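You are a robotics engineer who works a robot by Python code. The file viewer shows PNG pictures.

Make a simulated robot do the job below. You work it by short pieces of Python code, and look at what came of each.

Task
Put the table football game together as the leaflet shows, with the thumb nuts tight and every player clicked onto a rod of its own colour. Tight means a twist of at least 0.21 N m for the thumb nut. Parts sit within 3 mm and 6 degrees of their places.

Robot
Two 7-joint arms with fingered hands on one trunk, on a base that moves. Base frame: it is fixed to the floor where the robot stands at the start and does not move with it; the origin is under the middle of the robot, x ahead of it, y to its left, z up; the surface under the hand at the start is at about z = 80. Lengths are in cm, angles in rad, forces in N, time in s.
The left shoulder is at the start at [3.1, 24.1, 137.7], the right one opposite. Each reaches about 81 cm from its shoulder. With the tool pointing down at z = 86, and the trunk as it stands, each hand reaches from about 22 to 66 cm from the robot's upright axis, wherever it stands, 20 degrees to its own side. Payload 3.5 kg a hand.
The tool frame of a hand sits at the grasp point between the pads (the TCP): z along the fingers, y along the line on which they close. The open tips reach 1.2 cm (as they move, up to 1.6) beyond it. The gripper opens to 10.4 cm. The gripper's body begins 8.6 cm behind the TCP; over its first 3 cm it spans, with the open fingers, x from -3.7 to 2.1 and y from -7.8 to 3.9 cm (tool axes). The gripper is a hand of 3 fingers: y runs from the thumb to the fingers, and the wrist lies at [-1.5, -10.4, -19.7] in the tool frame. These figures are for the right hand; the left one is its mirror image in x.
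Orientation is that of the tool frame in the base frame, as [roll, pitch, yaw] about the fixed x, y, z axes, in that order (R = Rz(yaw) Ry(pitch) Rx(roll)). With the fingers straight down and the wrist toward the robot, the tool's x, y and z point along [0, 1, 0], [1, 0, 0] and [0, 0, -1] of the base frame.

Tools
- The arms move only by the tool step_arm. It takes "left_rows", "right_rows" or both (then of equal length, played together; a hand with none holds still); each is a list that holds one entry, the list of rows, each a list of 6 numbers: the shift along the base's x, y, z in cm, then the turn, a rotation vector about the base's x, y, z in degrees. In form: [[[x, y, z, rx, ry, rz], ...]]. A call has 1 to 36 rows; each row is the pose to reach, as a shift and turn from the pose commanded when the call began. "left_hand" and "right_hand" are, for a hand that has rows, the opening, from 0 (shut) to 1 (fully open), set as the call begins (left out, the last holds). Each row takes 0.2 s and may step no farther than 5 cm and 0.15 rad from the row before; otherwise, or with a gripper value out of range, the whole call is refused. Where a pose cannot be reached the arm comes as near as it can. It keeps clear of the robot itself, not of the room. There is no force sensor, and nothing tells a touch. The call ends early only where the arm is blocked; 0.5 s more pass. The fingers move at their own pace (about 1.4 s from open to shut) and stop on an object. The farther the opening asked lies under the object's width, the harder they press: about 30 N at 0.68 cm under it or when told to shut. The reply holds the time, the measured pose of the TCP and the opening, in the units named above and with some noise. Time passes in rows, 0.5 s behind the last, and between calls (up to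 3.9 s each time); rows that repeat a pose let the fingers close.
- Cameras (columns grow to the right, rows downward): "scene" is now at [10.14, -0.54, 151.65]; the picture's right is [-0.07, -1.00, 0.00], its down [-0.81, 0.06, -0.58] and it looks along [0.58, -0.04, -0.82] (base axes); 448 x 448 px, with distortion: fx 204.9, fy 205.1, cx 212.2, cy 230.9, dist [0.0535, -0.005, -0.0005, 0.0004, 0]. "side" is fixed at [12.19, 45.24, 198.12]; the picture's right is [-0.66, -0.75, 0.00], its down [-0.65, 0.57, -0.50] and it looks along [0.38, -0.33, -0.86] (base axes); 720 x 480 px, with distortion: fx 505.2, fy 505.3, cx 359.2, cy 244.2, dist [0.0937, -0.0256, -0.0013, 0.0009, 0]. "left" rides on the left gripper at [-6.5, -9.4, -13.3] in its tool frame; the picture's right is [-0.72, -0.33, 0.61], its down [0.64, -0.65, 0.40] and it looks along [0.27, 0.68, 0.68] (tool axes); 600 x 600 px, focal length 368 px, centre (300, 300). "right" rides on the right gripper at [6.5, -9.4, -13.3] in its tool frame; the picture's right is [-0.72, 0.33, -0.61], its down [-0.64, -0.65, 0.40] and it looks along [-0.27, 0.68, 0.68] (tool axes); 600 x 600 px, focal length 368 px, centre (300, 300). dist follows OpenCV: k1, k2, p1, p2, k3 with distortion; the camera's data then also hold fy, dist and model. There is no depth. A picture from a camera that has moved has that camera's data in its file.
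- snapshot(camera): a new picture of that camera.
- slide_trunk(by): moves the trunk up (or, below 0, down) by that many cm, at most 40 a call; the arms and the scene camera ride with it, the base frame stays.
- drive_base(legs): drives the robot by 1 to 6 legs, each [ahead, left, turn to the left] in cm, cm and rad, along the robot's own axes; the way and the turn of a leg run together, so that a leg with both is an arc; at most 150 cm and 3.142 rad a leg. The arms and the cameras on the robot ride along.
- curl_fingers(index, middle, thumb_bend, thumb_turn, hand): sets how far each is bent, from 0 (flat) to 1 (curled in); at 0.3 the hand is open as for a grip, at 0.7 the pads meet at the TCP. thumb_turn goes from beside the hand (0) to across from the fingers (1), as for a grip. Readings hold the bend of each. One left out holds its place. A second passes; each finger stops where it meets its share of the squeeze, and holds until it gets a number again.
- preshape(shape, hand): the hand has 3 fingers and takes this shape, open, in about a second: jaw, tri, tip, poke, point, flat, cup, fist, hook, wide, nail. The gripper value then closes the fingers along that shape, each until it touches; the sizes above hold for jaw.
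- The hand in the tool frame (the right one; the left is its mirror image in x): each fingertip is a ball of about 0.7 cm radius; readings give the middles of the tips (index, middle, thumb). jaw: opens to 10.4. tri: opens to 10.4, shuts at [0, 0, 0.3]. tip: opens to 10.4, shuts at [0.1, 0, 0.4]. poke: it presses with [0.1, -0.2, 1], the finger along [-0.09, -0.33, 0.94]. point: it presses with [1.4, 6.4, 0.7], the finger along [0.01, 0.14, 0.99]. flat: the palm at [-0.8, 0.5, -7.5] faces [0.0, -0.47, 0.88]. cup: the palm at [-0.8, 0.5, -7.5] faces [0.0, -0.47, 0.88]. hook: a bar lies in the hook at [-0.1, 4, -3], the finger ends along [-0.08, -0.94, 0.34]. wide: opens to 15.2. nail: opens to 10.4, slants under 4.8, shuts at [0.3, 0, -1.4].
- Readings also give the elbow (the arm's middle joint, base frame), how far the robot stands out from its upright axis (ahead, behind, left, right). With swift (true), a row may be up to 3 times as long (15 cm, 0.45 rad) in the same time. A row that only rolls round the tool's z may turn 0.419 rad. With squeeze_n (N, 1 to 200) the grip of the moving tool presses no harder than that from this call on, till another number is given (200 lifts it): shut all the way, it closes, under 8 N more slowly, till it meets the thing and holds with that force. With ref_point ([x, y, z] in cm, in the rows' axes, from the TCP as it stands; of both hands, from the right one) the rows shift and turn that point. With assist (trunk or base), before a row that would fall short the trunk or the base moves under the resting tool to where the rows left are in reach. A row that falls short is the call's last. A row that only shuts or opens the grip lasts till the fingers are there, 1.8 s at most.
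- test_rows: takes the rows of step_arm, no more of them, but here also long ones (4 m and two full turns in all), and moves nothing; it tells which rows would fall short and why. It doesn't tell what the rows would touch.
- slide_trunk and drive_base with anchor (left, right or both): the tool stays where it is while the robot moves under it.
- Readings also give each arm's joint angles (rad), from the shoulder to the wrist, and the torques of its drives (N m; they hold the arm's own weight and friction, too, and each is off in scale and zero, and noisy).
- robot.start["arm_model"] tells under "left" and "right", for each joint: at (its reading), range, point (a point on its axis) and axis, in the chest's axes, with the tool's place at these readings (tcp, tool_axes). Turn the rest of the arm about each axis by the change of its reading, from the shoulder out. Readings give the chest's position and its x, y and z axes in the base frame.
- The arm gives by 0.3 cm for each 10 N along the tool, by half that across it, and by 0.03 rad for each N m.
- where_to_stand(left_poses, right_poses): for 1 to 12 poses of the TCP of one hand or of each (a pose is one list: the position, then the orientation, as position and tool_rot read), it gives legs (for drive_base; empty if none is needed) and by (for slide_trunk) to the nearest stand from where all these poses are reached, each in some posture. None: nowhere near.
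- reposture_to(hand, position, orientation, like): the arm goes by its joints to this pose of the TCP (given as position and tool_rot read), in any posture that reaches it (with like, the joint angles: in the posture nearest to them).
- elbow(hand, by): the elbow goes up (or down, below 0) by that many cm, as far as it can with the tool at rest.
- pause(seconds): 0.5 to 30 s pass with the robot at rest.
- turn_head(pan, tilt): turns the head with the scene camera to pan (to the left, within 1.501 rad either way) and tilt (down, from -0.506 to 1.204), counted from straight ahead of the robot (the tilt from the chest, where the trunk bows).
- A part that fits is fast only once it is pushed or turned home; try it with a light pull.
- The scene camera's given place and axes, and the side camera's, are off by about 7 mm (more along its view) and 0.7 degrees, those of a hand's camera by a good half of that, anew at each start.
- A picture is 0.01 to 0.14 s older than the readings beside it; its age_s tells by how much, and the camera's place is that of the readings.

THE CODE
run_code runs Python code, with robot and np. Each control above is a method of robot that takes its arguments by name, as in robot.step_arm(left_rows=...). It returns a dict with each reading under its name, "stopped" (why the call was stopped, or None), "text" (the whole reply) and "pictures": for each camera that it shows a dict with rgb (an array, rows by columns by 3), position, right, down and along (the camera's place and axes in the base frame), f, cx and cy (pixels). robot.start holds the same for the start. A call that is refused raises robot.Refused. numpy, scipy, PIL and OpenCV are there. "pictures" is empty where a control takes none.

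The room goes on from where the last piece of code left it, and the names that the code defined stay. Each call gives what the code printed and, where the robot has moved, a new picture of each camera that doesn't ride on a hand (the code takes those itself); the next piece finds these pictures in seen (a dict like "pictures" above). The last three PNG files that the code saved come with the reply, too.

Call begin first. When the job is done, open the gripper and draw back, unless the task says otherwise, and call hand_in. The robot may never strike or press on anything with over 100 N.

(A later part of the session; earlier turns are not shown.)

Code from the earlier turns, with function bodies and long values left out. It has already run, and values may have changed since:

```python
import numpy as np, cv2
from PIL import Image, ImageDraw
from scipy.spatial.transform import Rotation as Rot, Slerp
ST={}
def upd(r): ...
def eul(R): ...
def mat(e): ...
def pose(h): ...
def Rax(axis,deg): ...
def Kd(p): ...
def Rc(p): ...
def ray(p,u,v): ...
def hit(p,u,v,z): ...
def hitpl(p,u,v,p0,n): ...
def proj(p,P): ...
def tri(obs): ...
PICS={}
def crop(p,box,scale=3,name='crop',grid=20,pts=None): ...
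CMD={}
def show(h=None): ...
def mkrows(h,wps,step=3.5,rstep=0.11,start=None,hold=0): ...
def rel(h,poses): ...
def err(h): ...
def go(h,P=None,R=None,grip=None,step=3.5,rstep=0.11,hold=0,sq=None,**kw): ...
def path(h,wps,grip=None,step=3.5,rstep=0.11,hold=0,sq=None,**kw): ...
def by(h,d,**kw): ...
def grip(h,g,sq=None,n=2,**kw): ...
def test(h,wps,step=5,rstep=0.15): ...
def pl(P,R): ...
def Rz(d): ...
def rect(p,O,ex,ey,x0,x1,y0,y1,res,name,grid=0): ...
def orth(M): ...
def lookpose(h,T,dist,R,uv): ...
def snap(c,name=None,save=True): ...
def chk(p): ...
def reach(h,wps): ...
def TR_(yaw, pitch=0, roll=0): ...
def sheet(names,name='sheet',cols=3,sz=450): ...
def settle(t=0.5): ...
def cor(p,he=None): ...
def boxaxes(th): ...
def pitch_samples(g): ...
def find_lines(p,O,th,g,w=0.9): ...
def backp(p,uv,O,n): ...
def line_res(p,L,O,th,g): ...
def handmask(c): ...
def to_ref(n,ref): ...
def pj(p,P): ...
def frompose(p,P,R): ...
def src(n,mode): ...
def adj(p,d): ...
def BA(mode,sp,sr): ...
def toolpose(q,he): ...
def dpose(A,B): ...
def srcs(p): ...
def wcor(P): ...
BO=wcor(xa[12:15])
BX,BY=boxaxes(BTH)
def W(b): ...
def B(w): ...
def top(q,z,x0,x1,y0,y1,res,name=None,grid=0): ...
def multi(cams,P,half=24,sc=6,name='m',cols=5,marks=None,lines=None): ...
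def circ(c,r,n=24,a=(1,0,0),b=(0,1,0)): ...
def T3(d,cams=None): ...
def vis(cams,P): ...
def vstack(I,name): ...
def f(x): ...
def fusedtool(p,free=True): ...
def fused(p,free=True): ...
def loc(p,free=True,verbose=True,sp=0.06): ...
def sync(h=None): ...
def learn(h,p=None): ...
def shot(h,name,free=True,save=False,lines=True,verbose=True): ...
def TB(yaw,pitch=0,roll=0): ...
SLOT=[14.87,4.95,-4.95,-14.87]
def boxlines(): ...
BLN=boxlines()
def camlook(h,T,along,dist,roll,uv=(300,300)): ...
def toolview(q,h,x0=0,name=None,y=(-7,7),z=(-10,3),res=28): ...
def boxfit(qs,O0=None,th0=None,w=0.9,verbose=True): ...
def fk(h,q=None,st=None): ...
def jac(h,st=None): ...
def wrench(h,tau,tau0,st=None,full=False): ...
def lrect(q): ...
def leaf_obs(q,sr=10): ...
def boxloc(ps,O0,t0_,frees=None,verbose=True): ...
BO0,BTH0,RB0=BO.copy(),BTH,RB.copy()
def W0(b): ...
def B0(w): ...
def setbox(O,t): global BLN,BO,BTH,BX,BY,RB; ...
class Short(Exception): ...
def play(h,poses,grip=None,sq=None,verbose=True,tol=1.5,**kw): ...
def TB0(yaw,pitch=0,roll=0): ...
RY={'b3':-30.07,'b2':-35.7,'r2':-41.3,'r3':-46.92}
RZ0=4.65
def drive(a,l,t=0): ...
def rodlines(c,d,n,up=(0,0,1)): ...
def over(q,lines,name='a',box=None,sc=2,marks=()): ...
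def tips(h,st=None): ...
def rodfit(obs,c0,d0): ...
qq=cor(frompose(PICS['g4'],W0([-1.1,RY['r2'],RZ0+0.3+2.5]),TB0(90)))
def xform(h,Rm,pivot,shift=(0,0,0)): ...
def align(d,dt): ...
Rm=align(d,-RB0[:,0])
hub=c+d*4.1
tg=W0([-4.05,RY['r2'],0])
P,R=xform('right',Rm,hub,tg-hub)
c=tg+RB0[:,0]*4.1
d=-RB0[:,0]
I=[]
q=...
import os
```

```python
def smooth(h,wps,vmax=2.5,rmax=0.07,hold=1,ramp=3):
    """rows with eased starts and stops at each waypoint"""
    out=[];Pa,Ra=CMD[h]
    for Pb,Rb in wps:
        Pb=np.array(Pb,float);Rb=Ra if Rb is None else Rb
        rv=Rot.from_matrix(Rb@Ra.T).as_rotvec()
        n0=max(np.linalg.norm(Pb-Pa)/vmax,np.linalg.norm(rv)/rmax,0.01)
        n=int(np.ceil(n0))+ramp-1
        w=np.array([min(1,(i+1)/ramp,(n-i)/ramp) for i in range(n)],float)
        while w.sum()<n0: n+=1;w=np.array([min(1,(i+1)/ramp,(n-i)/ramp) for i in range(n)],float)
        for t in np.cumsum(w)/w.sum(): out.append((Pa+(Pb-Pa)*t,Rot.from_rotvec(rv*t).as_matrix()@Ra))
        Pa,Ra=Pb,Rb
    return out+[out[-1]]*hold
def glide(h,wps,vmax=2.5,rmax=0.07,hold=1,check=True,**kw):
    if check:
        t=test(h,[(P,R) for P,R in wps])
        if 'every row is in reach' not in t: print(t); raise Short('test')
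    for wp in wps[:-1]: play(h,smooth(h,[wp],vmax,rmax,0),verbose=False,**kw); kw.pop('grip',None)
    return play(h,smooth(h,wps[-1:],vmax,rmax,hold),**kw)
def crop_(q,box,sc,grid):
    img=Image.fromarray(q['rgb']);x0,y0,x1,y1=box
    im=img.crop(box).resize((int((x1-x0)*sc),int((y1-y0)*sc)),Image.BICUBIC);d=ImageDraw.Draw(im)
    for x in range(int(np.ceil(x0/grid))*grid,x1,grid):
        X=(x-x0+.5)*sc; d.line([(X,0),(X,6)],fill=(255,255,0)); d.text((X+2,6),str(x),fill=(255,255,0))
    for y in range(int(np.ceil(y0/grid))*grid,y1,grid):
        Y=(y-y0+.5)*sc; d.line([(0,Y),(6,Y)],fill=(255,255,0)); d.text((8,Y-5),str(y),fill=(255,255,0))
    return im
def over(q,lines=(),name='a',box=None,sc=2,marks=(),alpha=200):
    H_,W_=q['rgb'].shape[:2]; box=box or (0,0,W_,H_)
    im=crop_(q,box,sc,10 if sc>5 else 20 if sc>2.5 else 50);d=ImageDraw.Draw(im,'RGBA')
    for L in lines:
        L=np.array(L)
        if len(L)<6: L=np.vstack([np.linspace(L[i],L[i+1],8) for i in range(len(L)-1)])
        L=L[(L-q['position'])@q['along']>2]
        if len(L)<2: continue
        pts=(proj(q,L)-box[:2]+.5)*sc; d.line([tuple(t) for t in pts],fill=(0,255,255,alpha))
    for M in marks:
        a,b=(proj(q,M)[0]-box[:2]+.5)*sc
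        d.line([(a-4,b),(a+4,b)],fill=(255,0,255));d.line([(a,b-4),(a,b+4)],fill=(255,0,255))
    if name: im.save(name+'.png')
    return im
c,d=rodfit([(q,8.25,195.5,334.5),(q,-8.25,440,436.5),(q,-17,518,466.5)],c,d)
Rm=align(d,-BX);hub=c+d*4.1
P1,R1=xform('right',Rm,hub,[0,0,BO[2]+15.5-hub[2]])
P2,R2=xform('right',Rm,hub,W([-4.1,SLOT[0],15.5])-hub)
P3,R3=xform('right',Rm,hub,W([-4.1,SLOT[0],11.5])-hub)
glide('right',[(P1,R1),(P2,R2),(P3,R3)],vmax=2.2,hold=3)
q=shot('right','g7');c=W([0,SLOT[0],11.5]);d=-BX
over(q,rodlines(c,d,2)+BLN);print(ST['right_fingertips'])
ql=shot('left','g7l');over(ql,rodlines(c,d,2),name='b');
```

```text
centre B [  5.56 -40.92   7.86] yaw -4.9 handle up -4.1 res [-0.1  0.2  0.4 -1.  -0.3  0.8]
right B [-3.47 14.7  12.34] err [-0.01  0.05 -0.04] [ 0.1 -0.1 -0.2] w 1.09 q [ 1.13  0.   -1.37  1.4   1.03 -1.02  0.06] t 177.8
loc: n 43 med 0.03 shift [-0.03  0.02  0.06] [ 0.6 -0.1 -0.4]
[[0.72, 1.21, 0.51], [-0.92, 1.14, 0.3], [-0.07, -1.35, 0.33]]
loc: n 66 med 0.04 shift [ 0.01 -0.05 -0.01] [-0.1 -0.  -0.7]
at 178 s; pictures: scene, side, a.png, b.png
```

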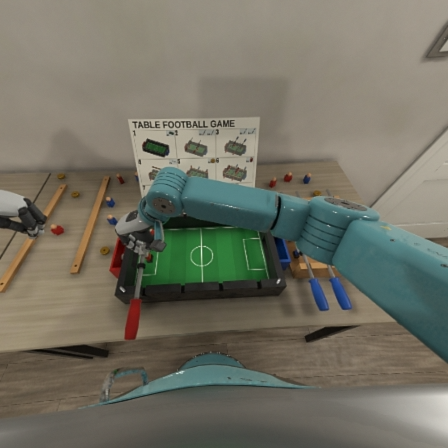

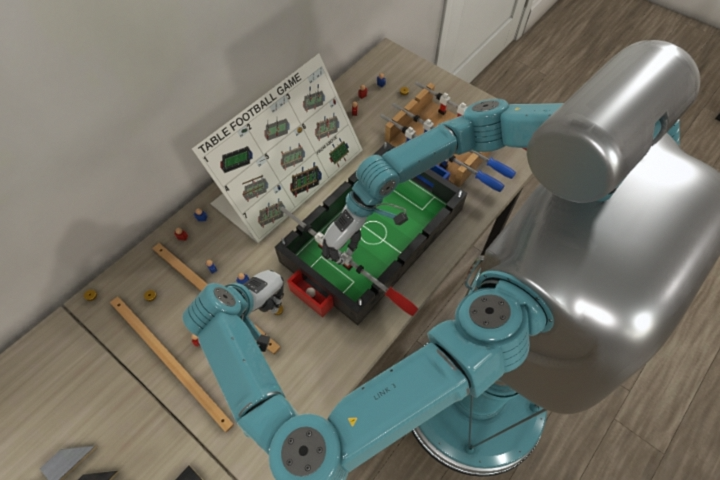

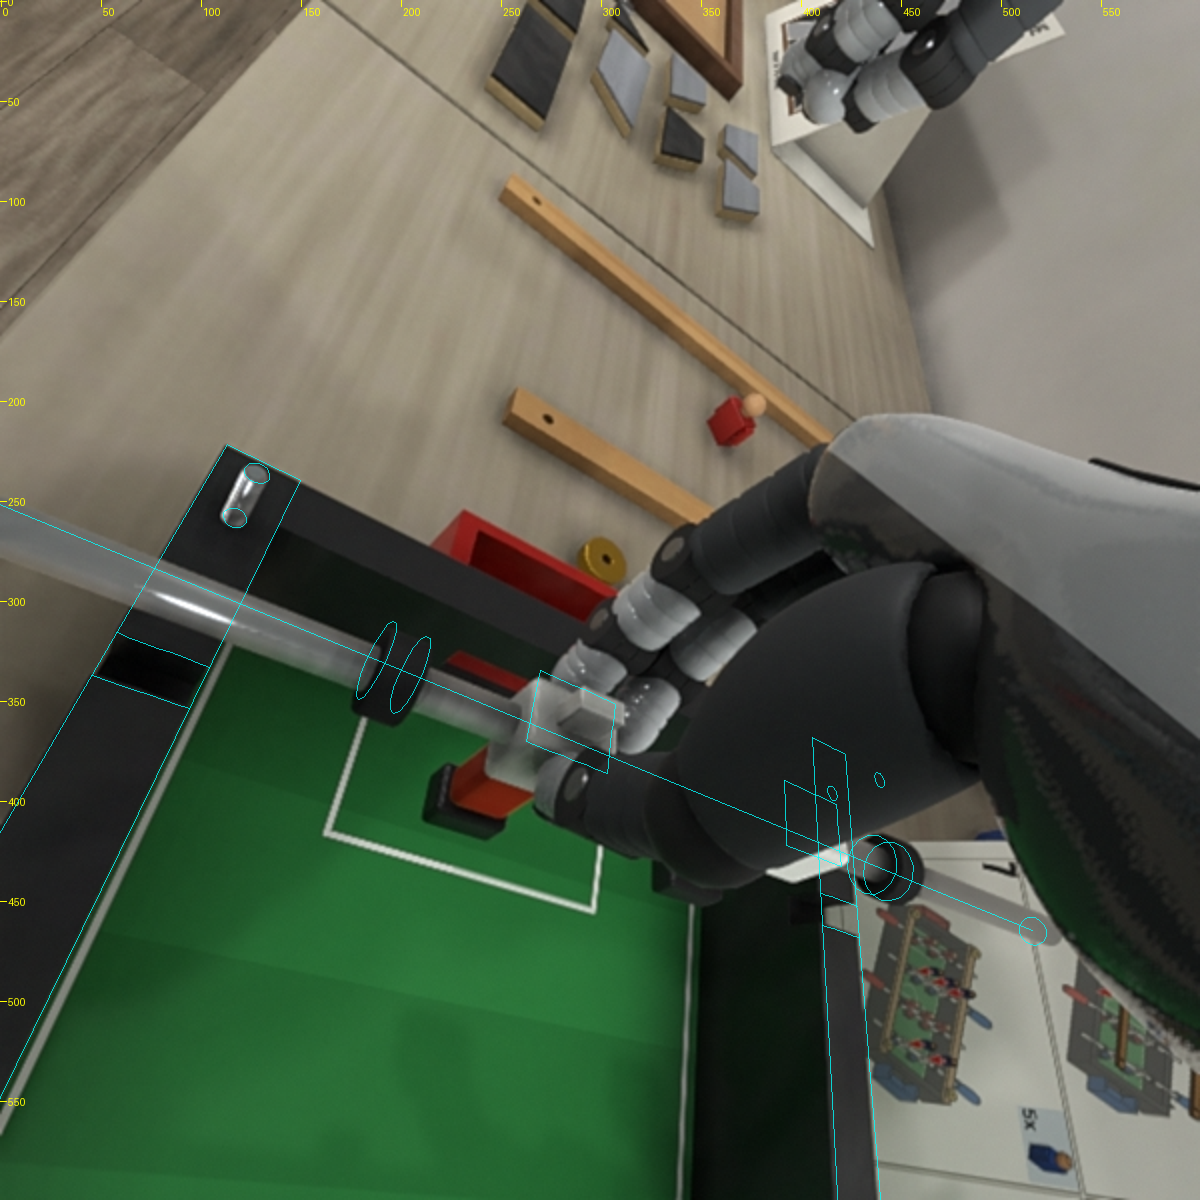

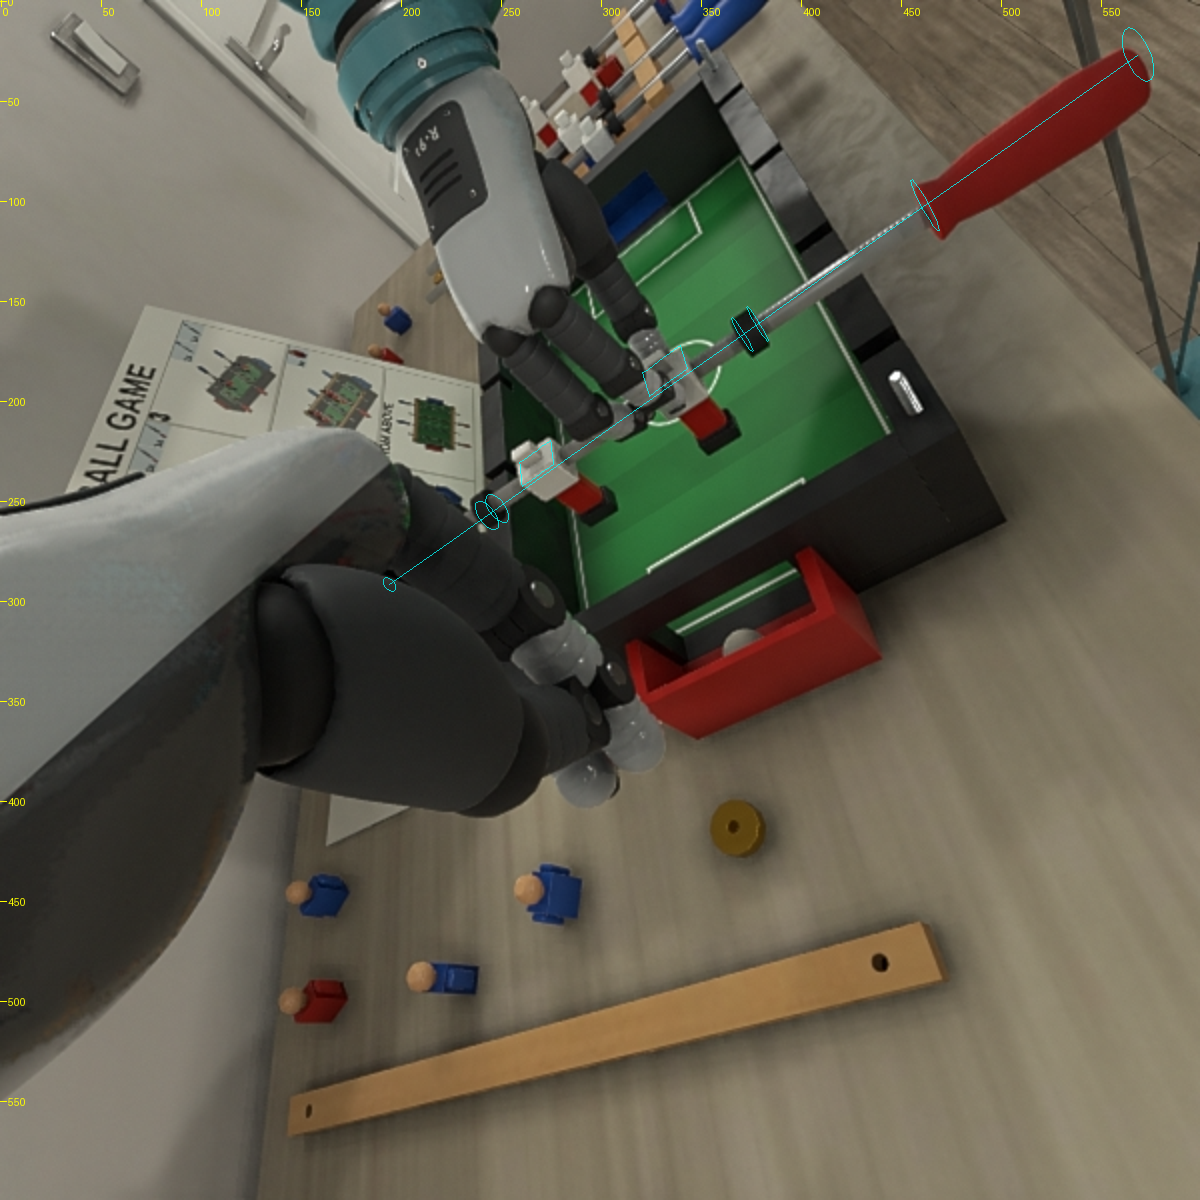

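```python
c,d=rodfit([(q,8.25,195.5,340),(q,-8.25,443,433),(q,-17,523,464.5),(ql,16.45,463.5,105.5),(ql,8.25,375,166),(ql,-8.25,244,255),(ql,24.3,568,37)],c,d)
def rod_to(h,c,d,ct,dt,**kw):
    Rm=align(d,dt);P,R=xform(h,Rm,c,ct-c)
    glide(h,[(P,R)],**kw);return ct,dt
c,d=rod_to('right',c,d,W([0,SLOT[0],7.6]),-BX,vmax=1.2,hold=3)
q=shot('right','g7');over(q,rodlines(c,d,2)+BLN);print(ST['right_fingertips'])
ql=shot('left','g7l');over(ql,rodlines(c,d,2)+BLN,name='b',box=(200,0,600,330),sc=3);
```

```text
centre B [ 0.07 14.79 11.46] yaw 0.3 handle up -1.8 res [-1.3 -1.4  0.   0.7  0.  -0.2 -1.1  1.5  0.  -0.  -0.2 -0.4 -1.2 -0.5]
right B [-3.39 14.9   8.65] err [0.1  0.14 0.02] [ 0.1 -0.2  0.1] w 1.03 q [ 1.08 -0.02 -1.39  1.29  1.04 -0.96 -0.01] t 179.7
loc: n 39 med 0.05 shift [-0.08  0.05  0.03] [ 0.1 -0.1  0.7]
[[0.72, 1.21, 0.51], [-0.91, 1.22, 0.41], [-0.07, -1.35, 0.33]]
loc: n 71 med 0.06 shift [ 0.02 -0.02 -0.01] [-0.8  0.4 -0.6]
at 180 s; pictures: scene, side, a.png, b.png
```

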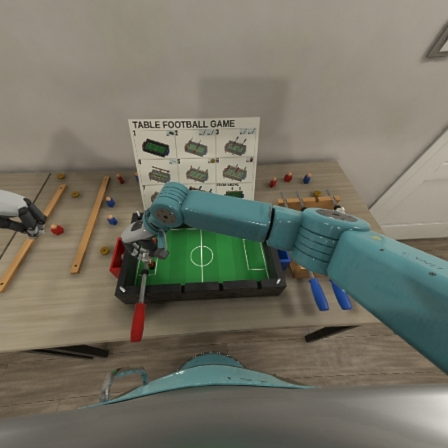

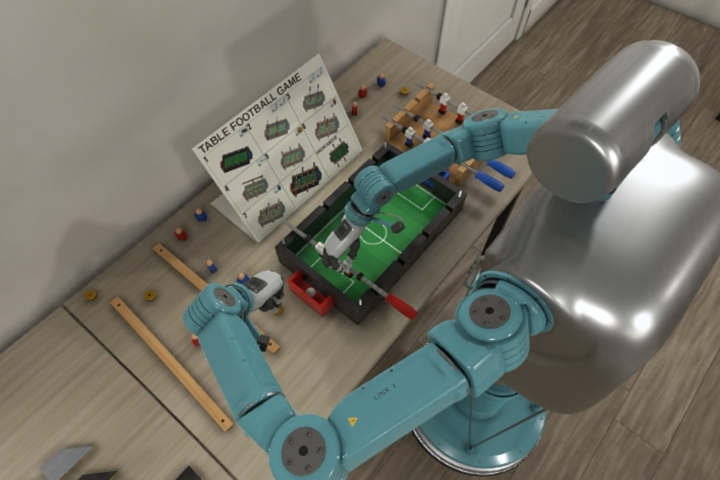

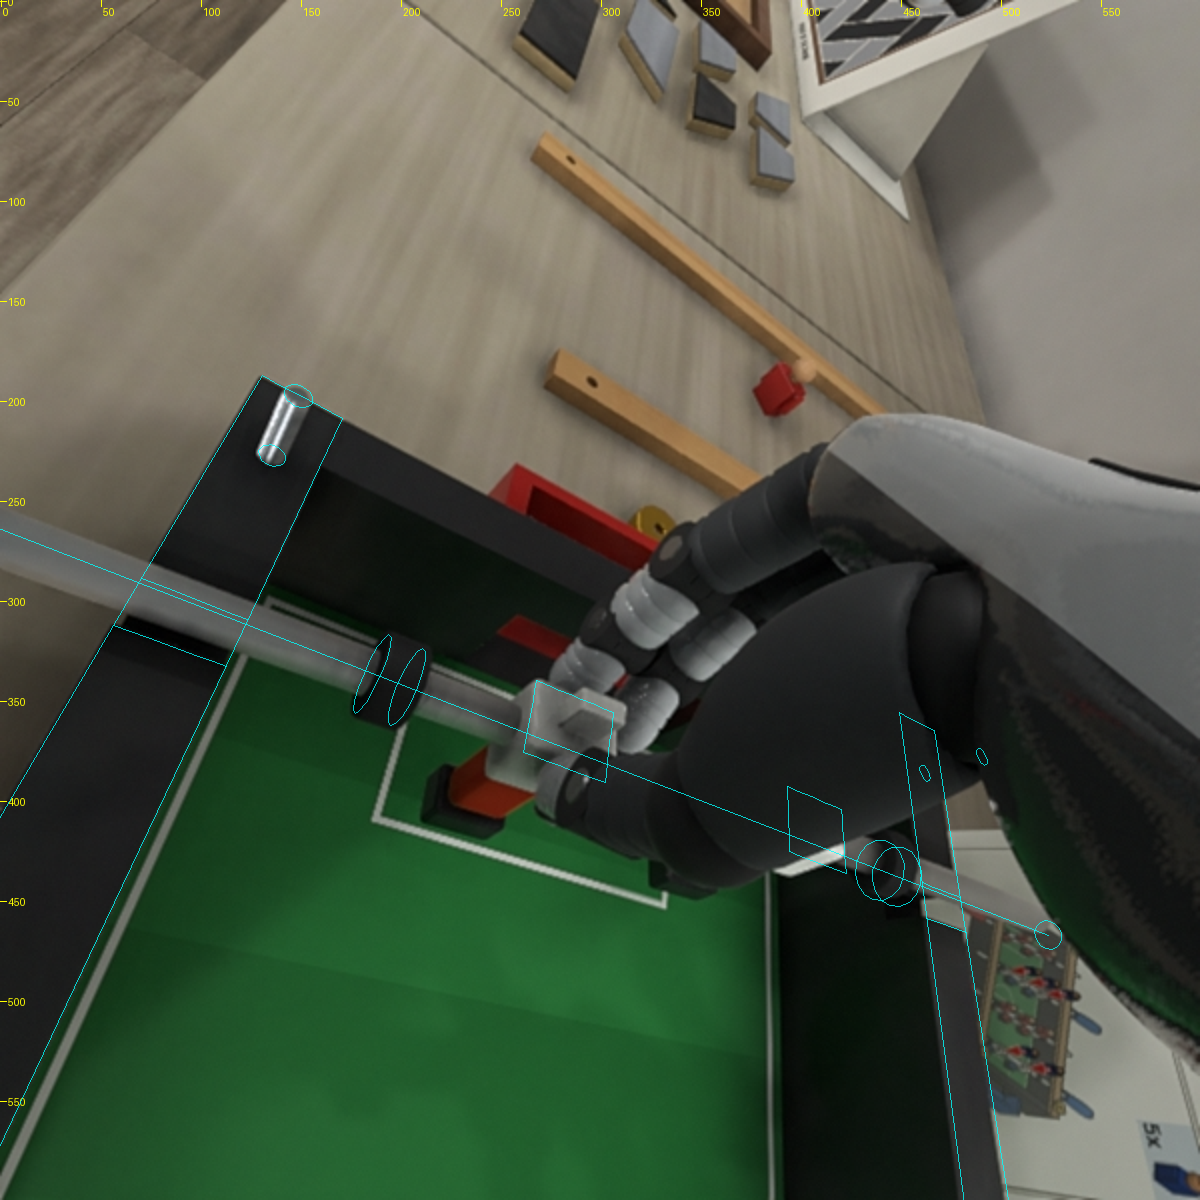

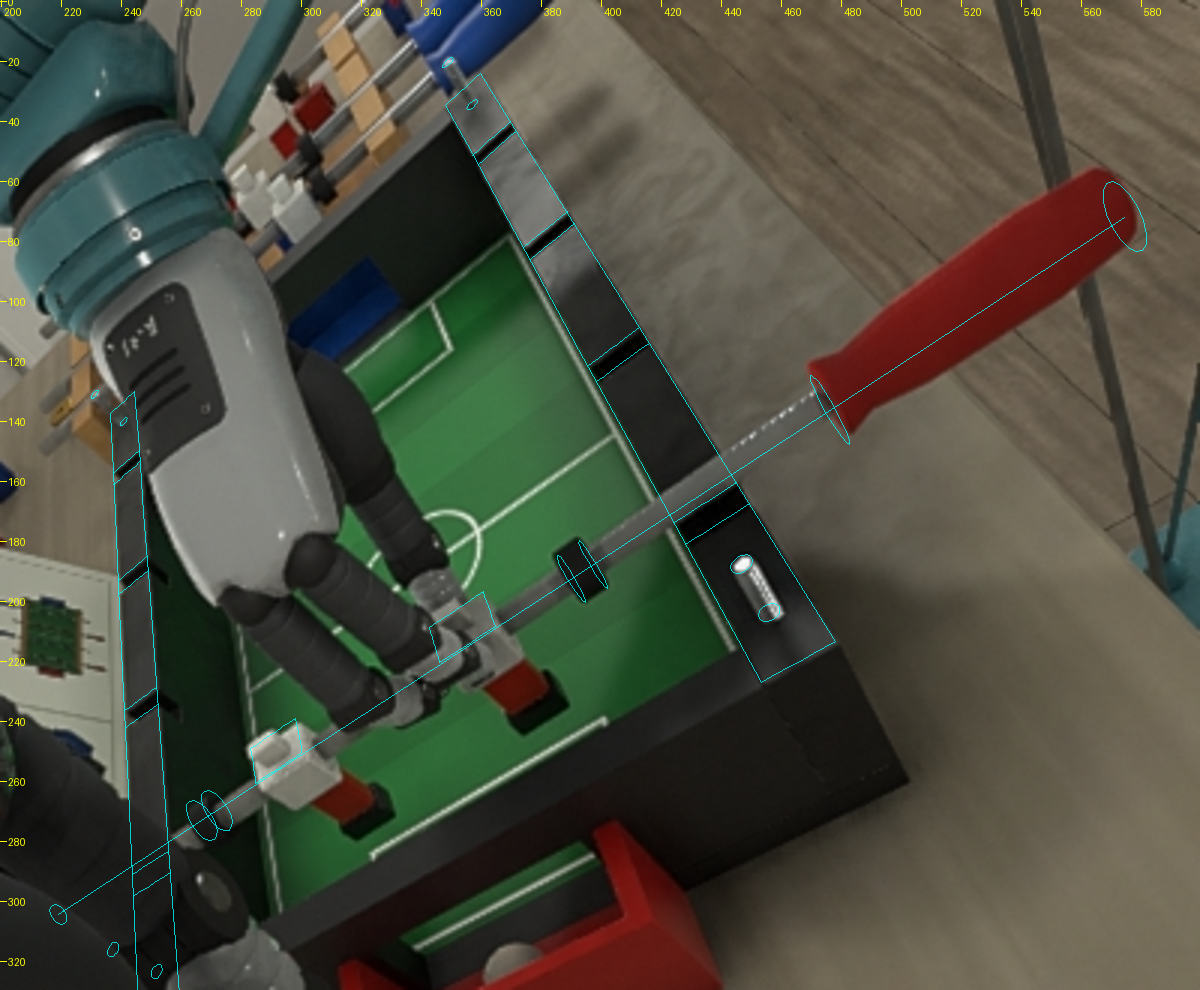

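```python
c,d=rodfit([(q,8.25,195,341),(q,-8.25,443.5,432.5),(q,-17,524,461),(ql,16.45,477.5,131),(ql,8.25,393,188.5),(ql,-8.25,267.5,272),(ql,24.3,570.5,66.5)],c,d)
c,d=rod_to('right',c,d,W([0,SLOT[0],7.4]),-BX,vmax=0.5,rmax=0.01,hold=2)
c,d=rod_to('right',c,d+1e-9,W([0,SLOT[0],5.65]),-BX,vmax=0.4,hold=2)
q=shot('right','g7',free=False);over(q,rodlines(c,d,2)+BLN);print(ST['right_fingertips'])
ql=shot('left','g7l');over(ql,rodlines(c,d,2)+BLN,name='b',box=(200,0,600,330),sc=3);
```

```text
centre B [-0.05 14.9   7.77] yaw 1.2 handle up 0.2 res [-1.  -0.4  1.  -0.3 -0.4  0.1 -3.   1.3 -0.2 -0.7  1.4 -0.1  0.8  0. ]
right B [-3.49 14.81  8.34] err [-0.06 -0.01  0.09] [ 0.   0.1 -0. ] w 1.04 q [ 1.07 -0.02 -1.39  1.3   1.02 -0.96  0.01] t 181.2
right B [-3.56 15.    6.63] err [-0.12  0.18  0.13] [0.  0.2 0.3] w 1.05 q [ 1.04 -0.03 -1.4   1.25  1.02 -0.92 -0.02] t 183.1
loc: n 35 med 0.06 shift [ 0.03  0.   -0.01] [-0.7  0.4 -1.4]
[[0.82, 1.21, 0.42], [-0.88, 1.2, 0.32], [0.01, -1.34, 0.29]]
loc: n 66 med 0.06 shift [ 0.02 -0.01 -0.01] [-0.9  0.4 -0.7]
at 183 s; pictures: scene, side, a.png, b.png
```

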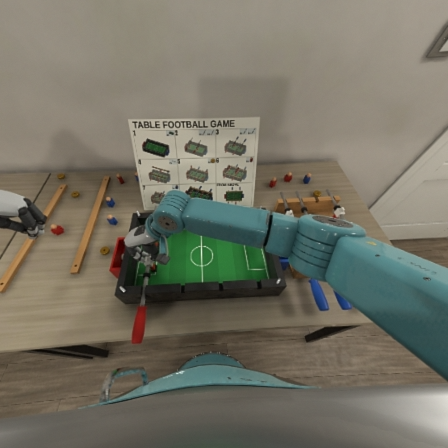

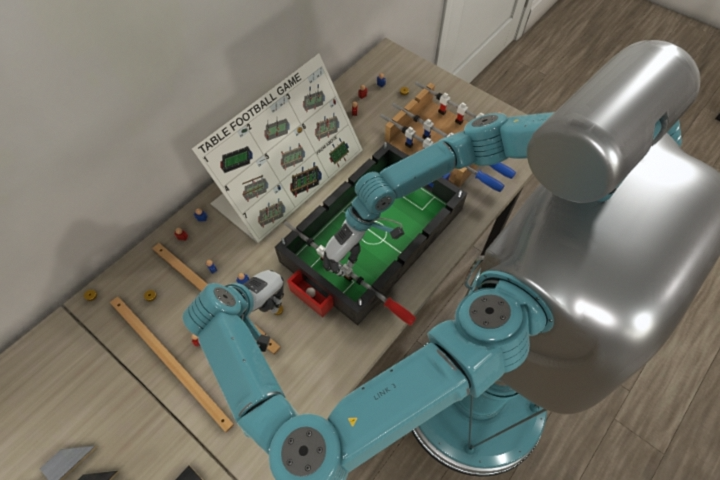

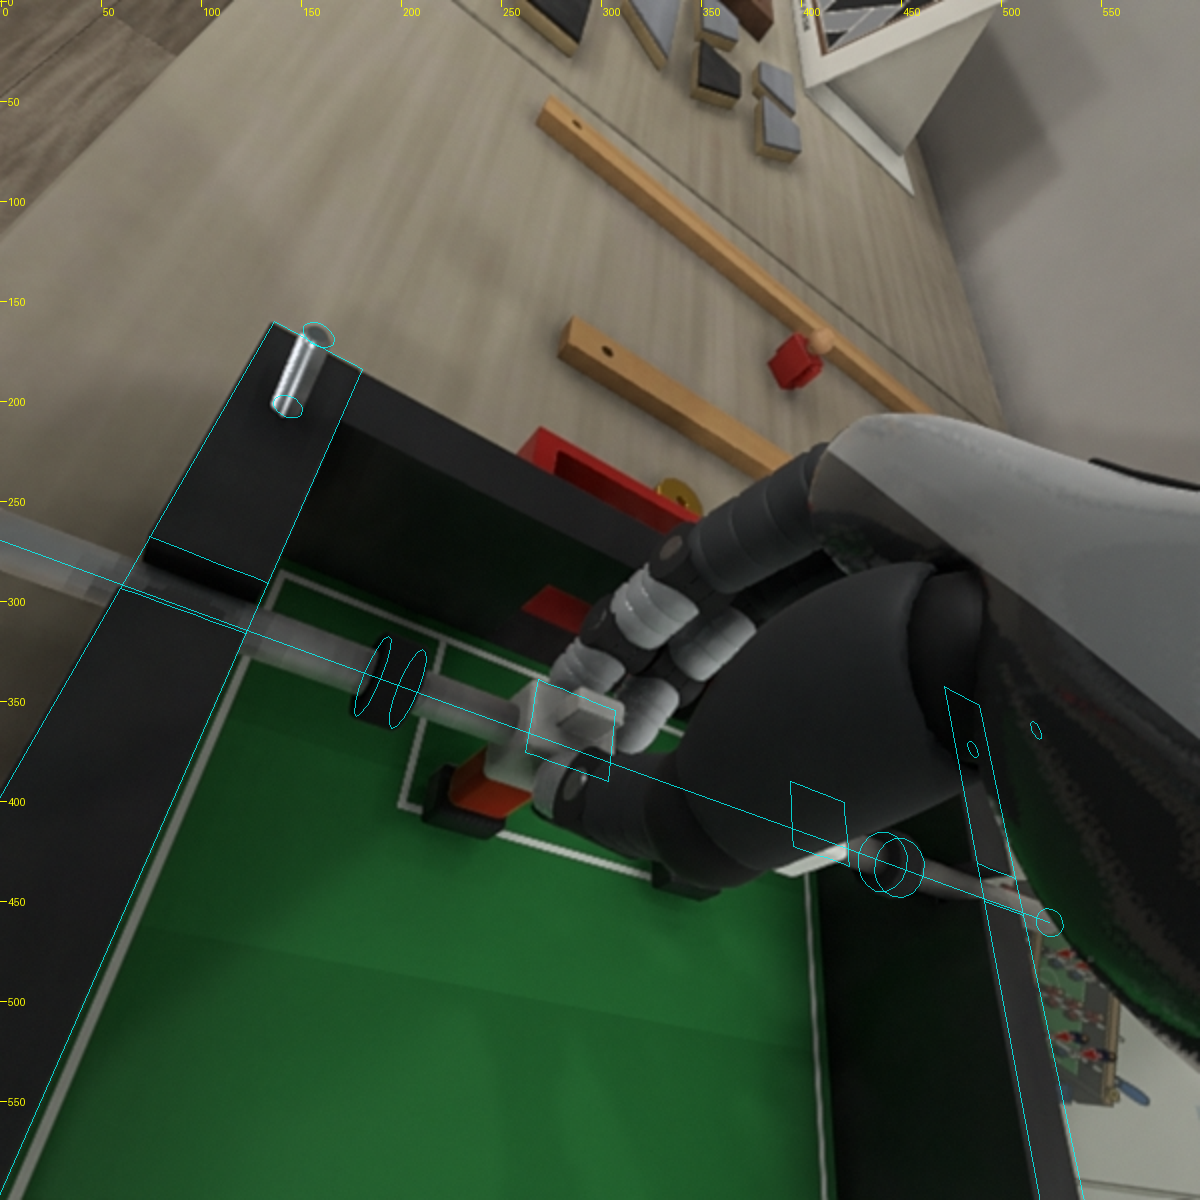

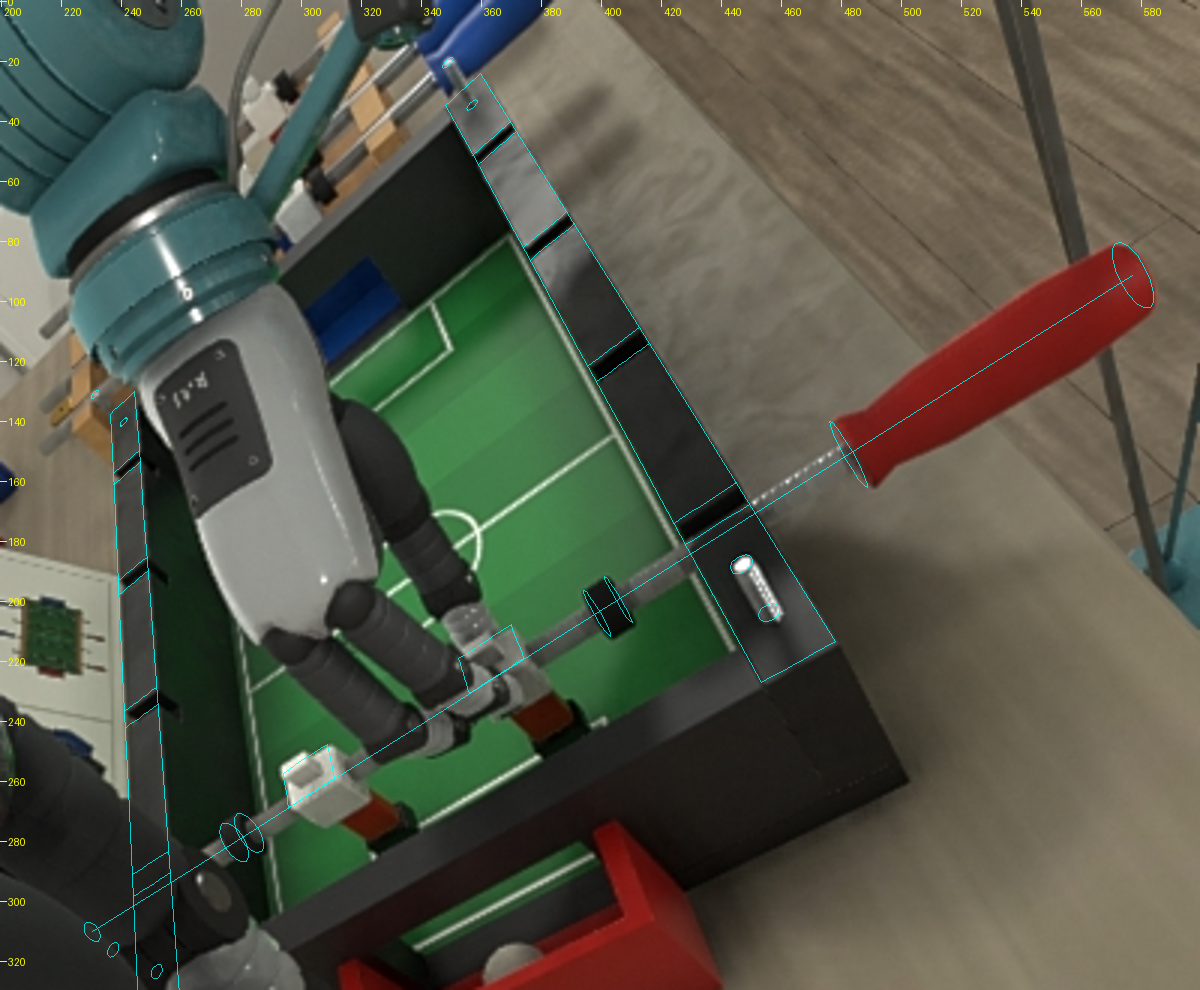

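```python
by('right',[0,0,-0.12]); grip('right',0.32,n=3)
by('right',[0,0,9],step=2)
go('right',W([-3,0,17]),TB(80),hold=1)
q=shot('right','g8');over(q,rodlines(W([0,SLOT[0],5.6]),-BX,2),box=(100,0,600,400),sc=2.6,alpha=120)
G3=W0([0.05-3.45,RY['r3'],RZ0+0.3])
glide('right',[(G3+[0,0,11],TB0(90)),(G3+[0,0,3.5],TB0(90))],vmax=4,rmax=0.12,grip=0.23)
q=shot('right','g1')
over(q,sum([rodlines(W0([0.05,RY[k],RZ0]),-RB0[:,0],int(k[1])) for k in ('b3','b2','r3')],[]),name='b',marks=tips('right'));
```

```text
right B [-3.56 15.01  6.61] err [-0.12  0.19  0.23] [0.1 0.1 0.3] w 1.06 q [ 1.04 -0.03 -1.4   1.25  1.02 -0.92 -0.02] t 183.5
right B [-3.54 14.78  6.42] err [-0.1  -0.03  0.04] [0.1 0.2 0.1] w 3.49 q [ 1.04 -0.03 -1.4   1.25  1.02 -0.92 -0.02] t 185.1
right B [-3.29 14.79 15.29] err [ 0.14 -0.02 -0.09] [0.1 0.2 0.1] w 3.49 q [ 1.18 -0.   -1.33  1.42  1.08 -1.09  0.09] t 186.6
right B [-3.17 -0.04 16.99] err [-0.17 -0.04 -0.01] [ 0.1 -0.  -0.2] w 3.49 q [ 1.15  0.47 -1.26  1.83  1.25 -1.1  -0.15] t 188.2
loc: n 110 med 0.15 shift [-0.06 -0.11  0.05] [ 0.2  1.  -1.1]
right B [  1.75 -47.07   8.4 ] err [-0.06 -0.2  -0.05] [ 0.   0.1 -0.4] w 2.38 q [ 1.05  0.9  -1.    0.67  1.89 -1.56 -1.94] t 192.7
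loc: n 32 med 0.06 shift [ 0.03  0.04 -0.04] [-0.9 -0.2 -2.1]
at 193 s; pictures: scene, side, a.png, b.png
```

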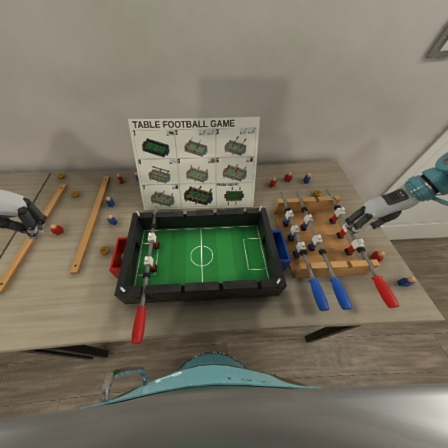

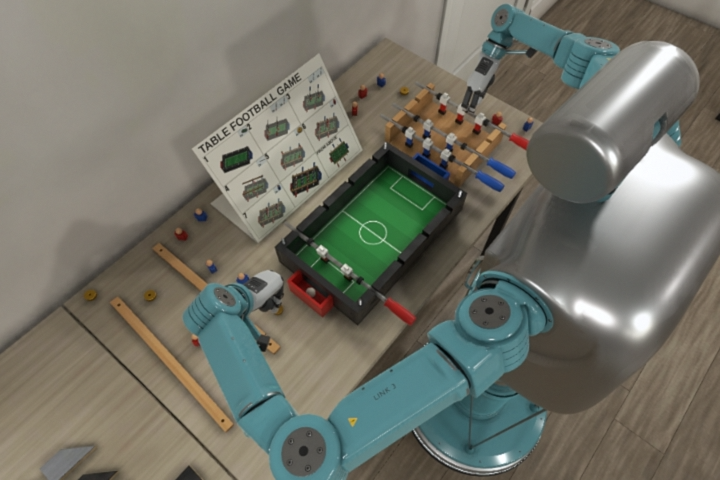

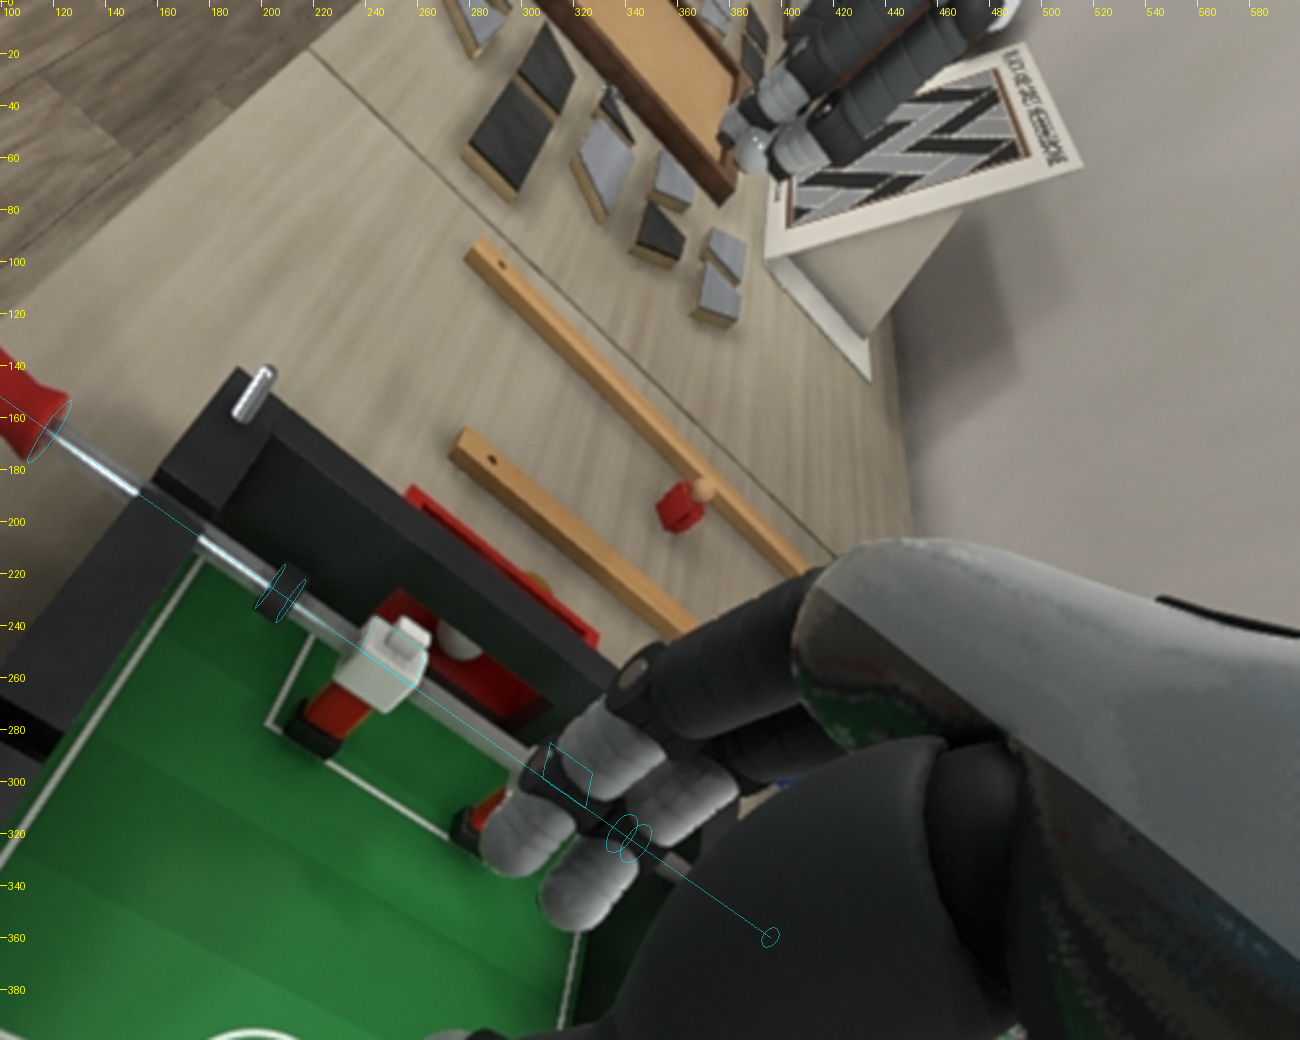

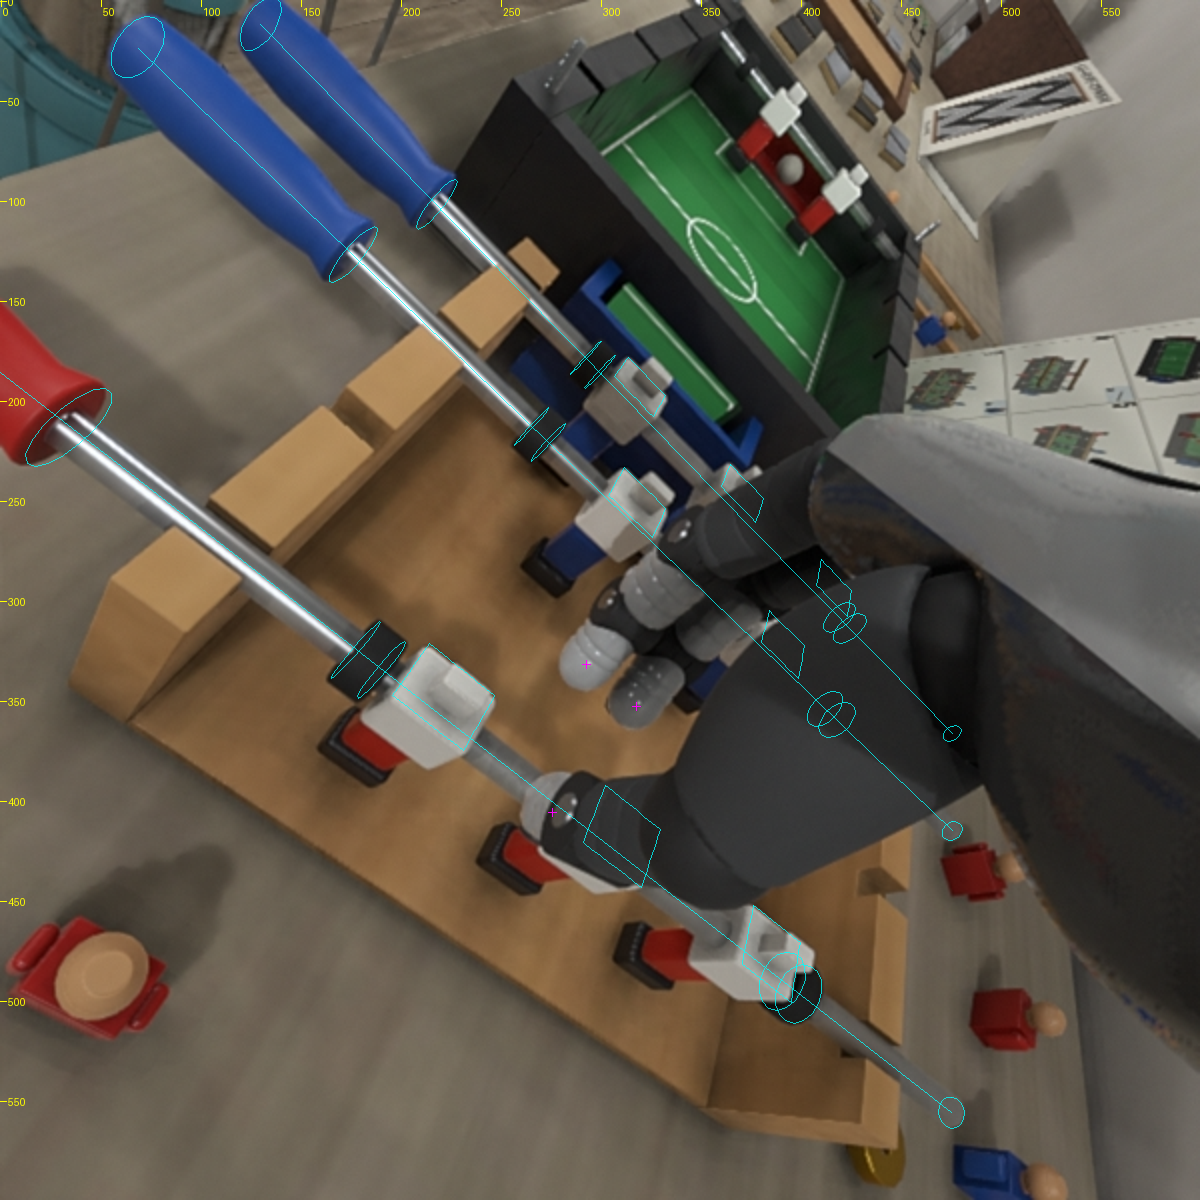

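```python
go('right',G3,TB0(90),step=1.5,hold=1); q=shot('right','g2')
grip('right',0.047,sq=30,n=3); print(ST['right_fingertips'])
by('right',[0,0,3],step=0.6,hold=3); print(ST['right_fingertips'])
q=shot('right','g3');c=W0([0.05,RY['r3'],RZ0+3]);d=-RB0[:,0]
over(q,rodlines(c,d,3),marks=tips('right'));
```

```text
right B [  1.76 -46.86   4.9 ] err [-0.05  0.01 -0.05] [ 0.   0.1 -0.4] w 2.38 q [ 1.04  0.8  -1.    0.47  1.87 -1.55 -2.07] t 193.8
loc: n 22 med 0.05 shift [0.03 0.05 0.  ] [-0.8 -0.6 -0.6]
right B [  1.76 -46.87   4.87] err [-0.06  0.   -0.07] [ 0.   0.1 -0.4] w 0.68 q [ 1.04  0.8  -1.    0.47  1.87 -1.55 -2.07] t 195.8
[[0.91, 0.81, 0.4], [-0.9, 0.92, 0.26], [-0.02, -1.25, 0.29]]
right B [  1.71 -46.76   7.78] err [-0.1   0.11 -0.16] [0.  0.1 0.1] w 0.65 q [ 1.06  0.9  -1.06  0.66  1.93 -1.54 -1.96] t 197.9
[[0.92, 0.9, 0.3], [-0.9, 0.92, 0.26], [-0.02, -1.25, 0.29]]
loc: n 30 med 0.03 shift [ 0.02  0.03 -0.01] [-1.3 -0.5 -0.2]
at 198 s; pictures: scene, side, a.png
```

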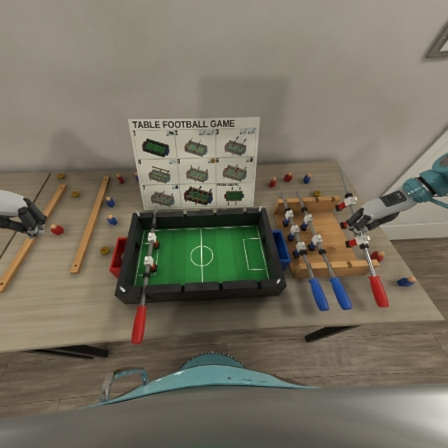

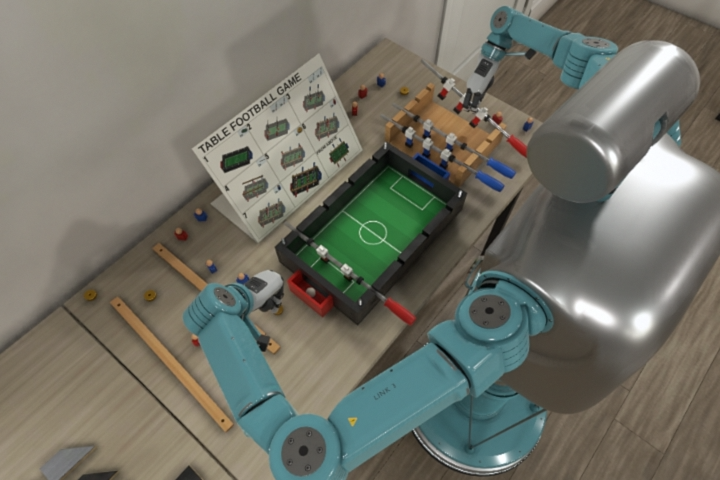

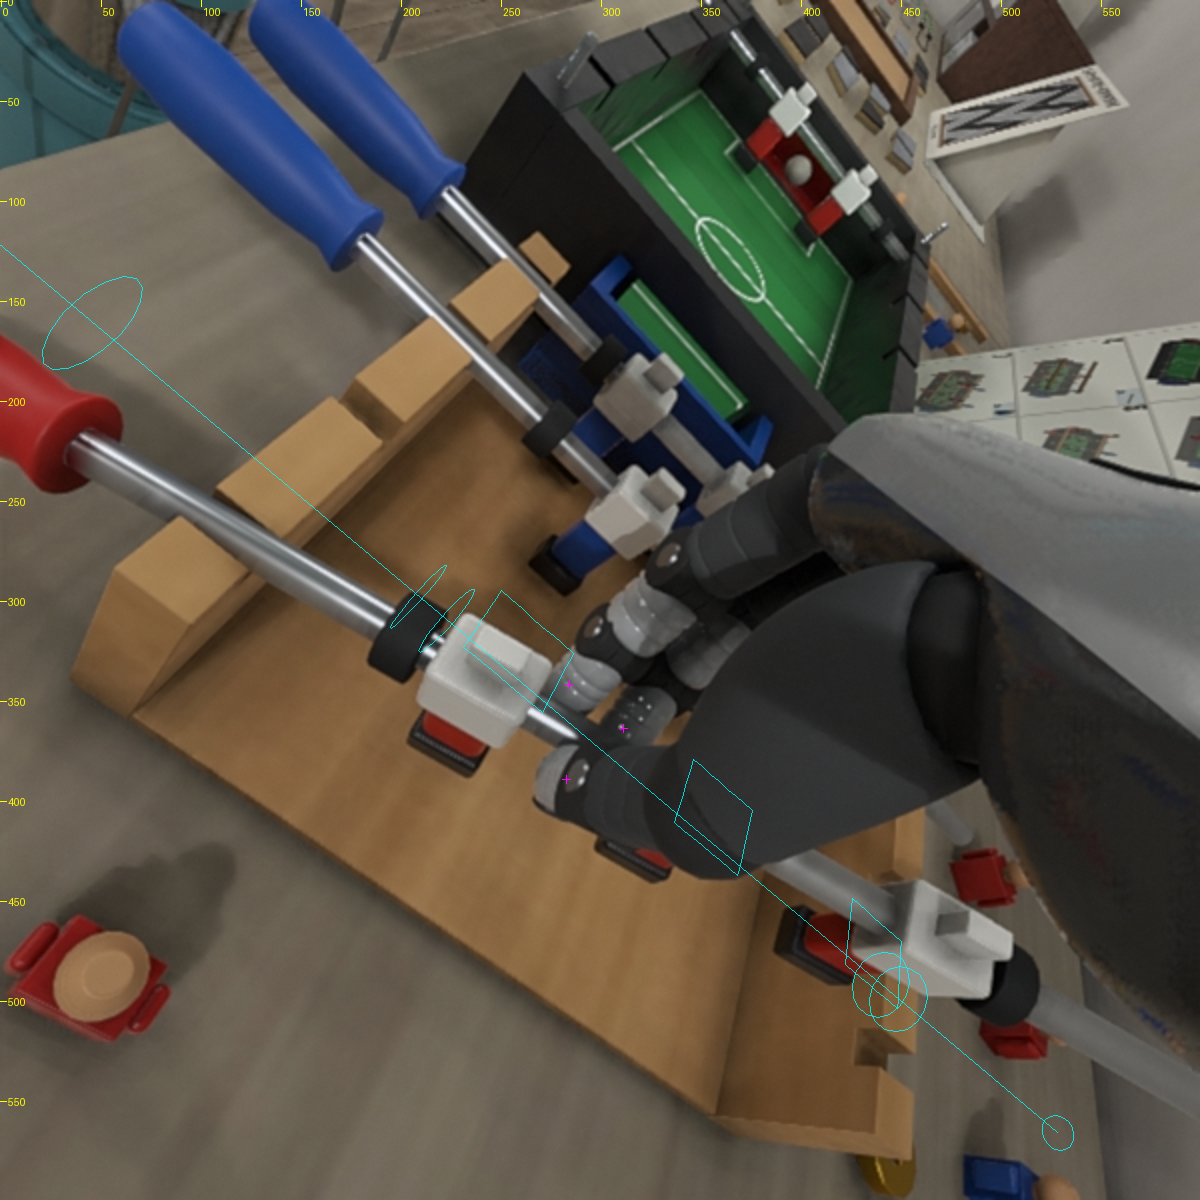

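```python
go('right',G3+[0,0,0.8],step=0.5,hold=1); q=shot('right','g4')
I1=over(q,rodlines(W0([0.05,RY['r3'],RZ0+0.8]),-RB0[:,0],3),name='a',sc=1.5)
```

```text
right B [  1.81 -46.82   5.62] err [-0.01  0.05 -0.13] [0.  0.1 0.1] w 0.59 q [ 1.06  0.82 -1.06  0.52  1.92 -1.54 -2.05] t 199.7
loc: n 23 med 0.07 shift [0.04 0.05 0.04] [-0.4 -0.6 -0.4]
at 200 s; pictures: scene, side, a.png
```

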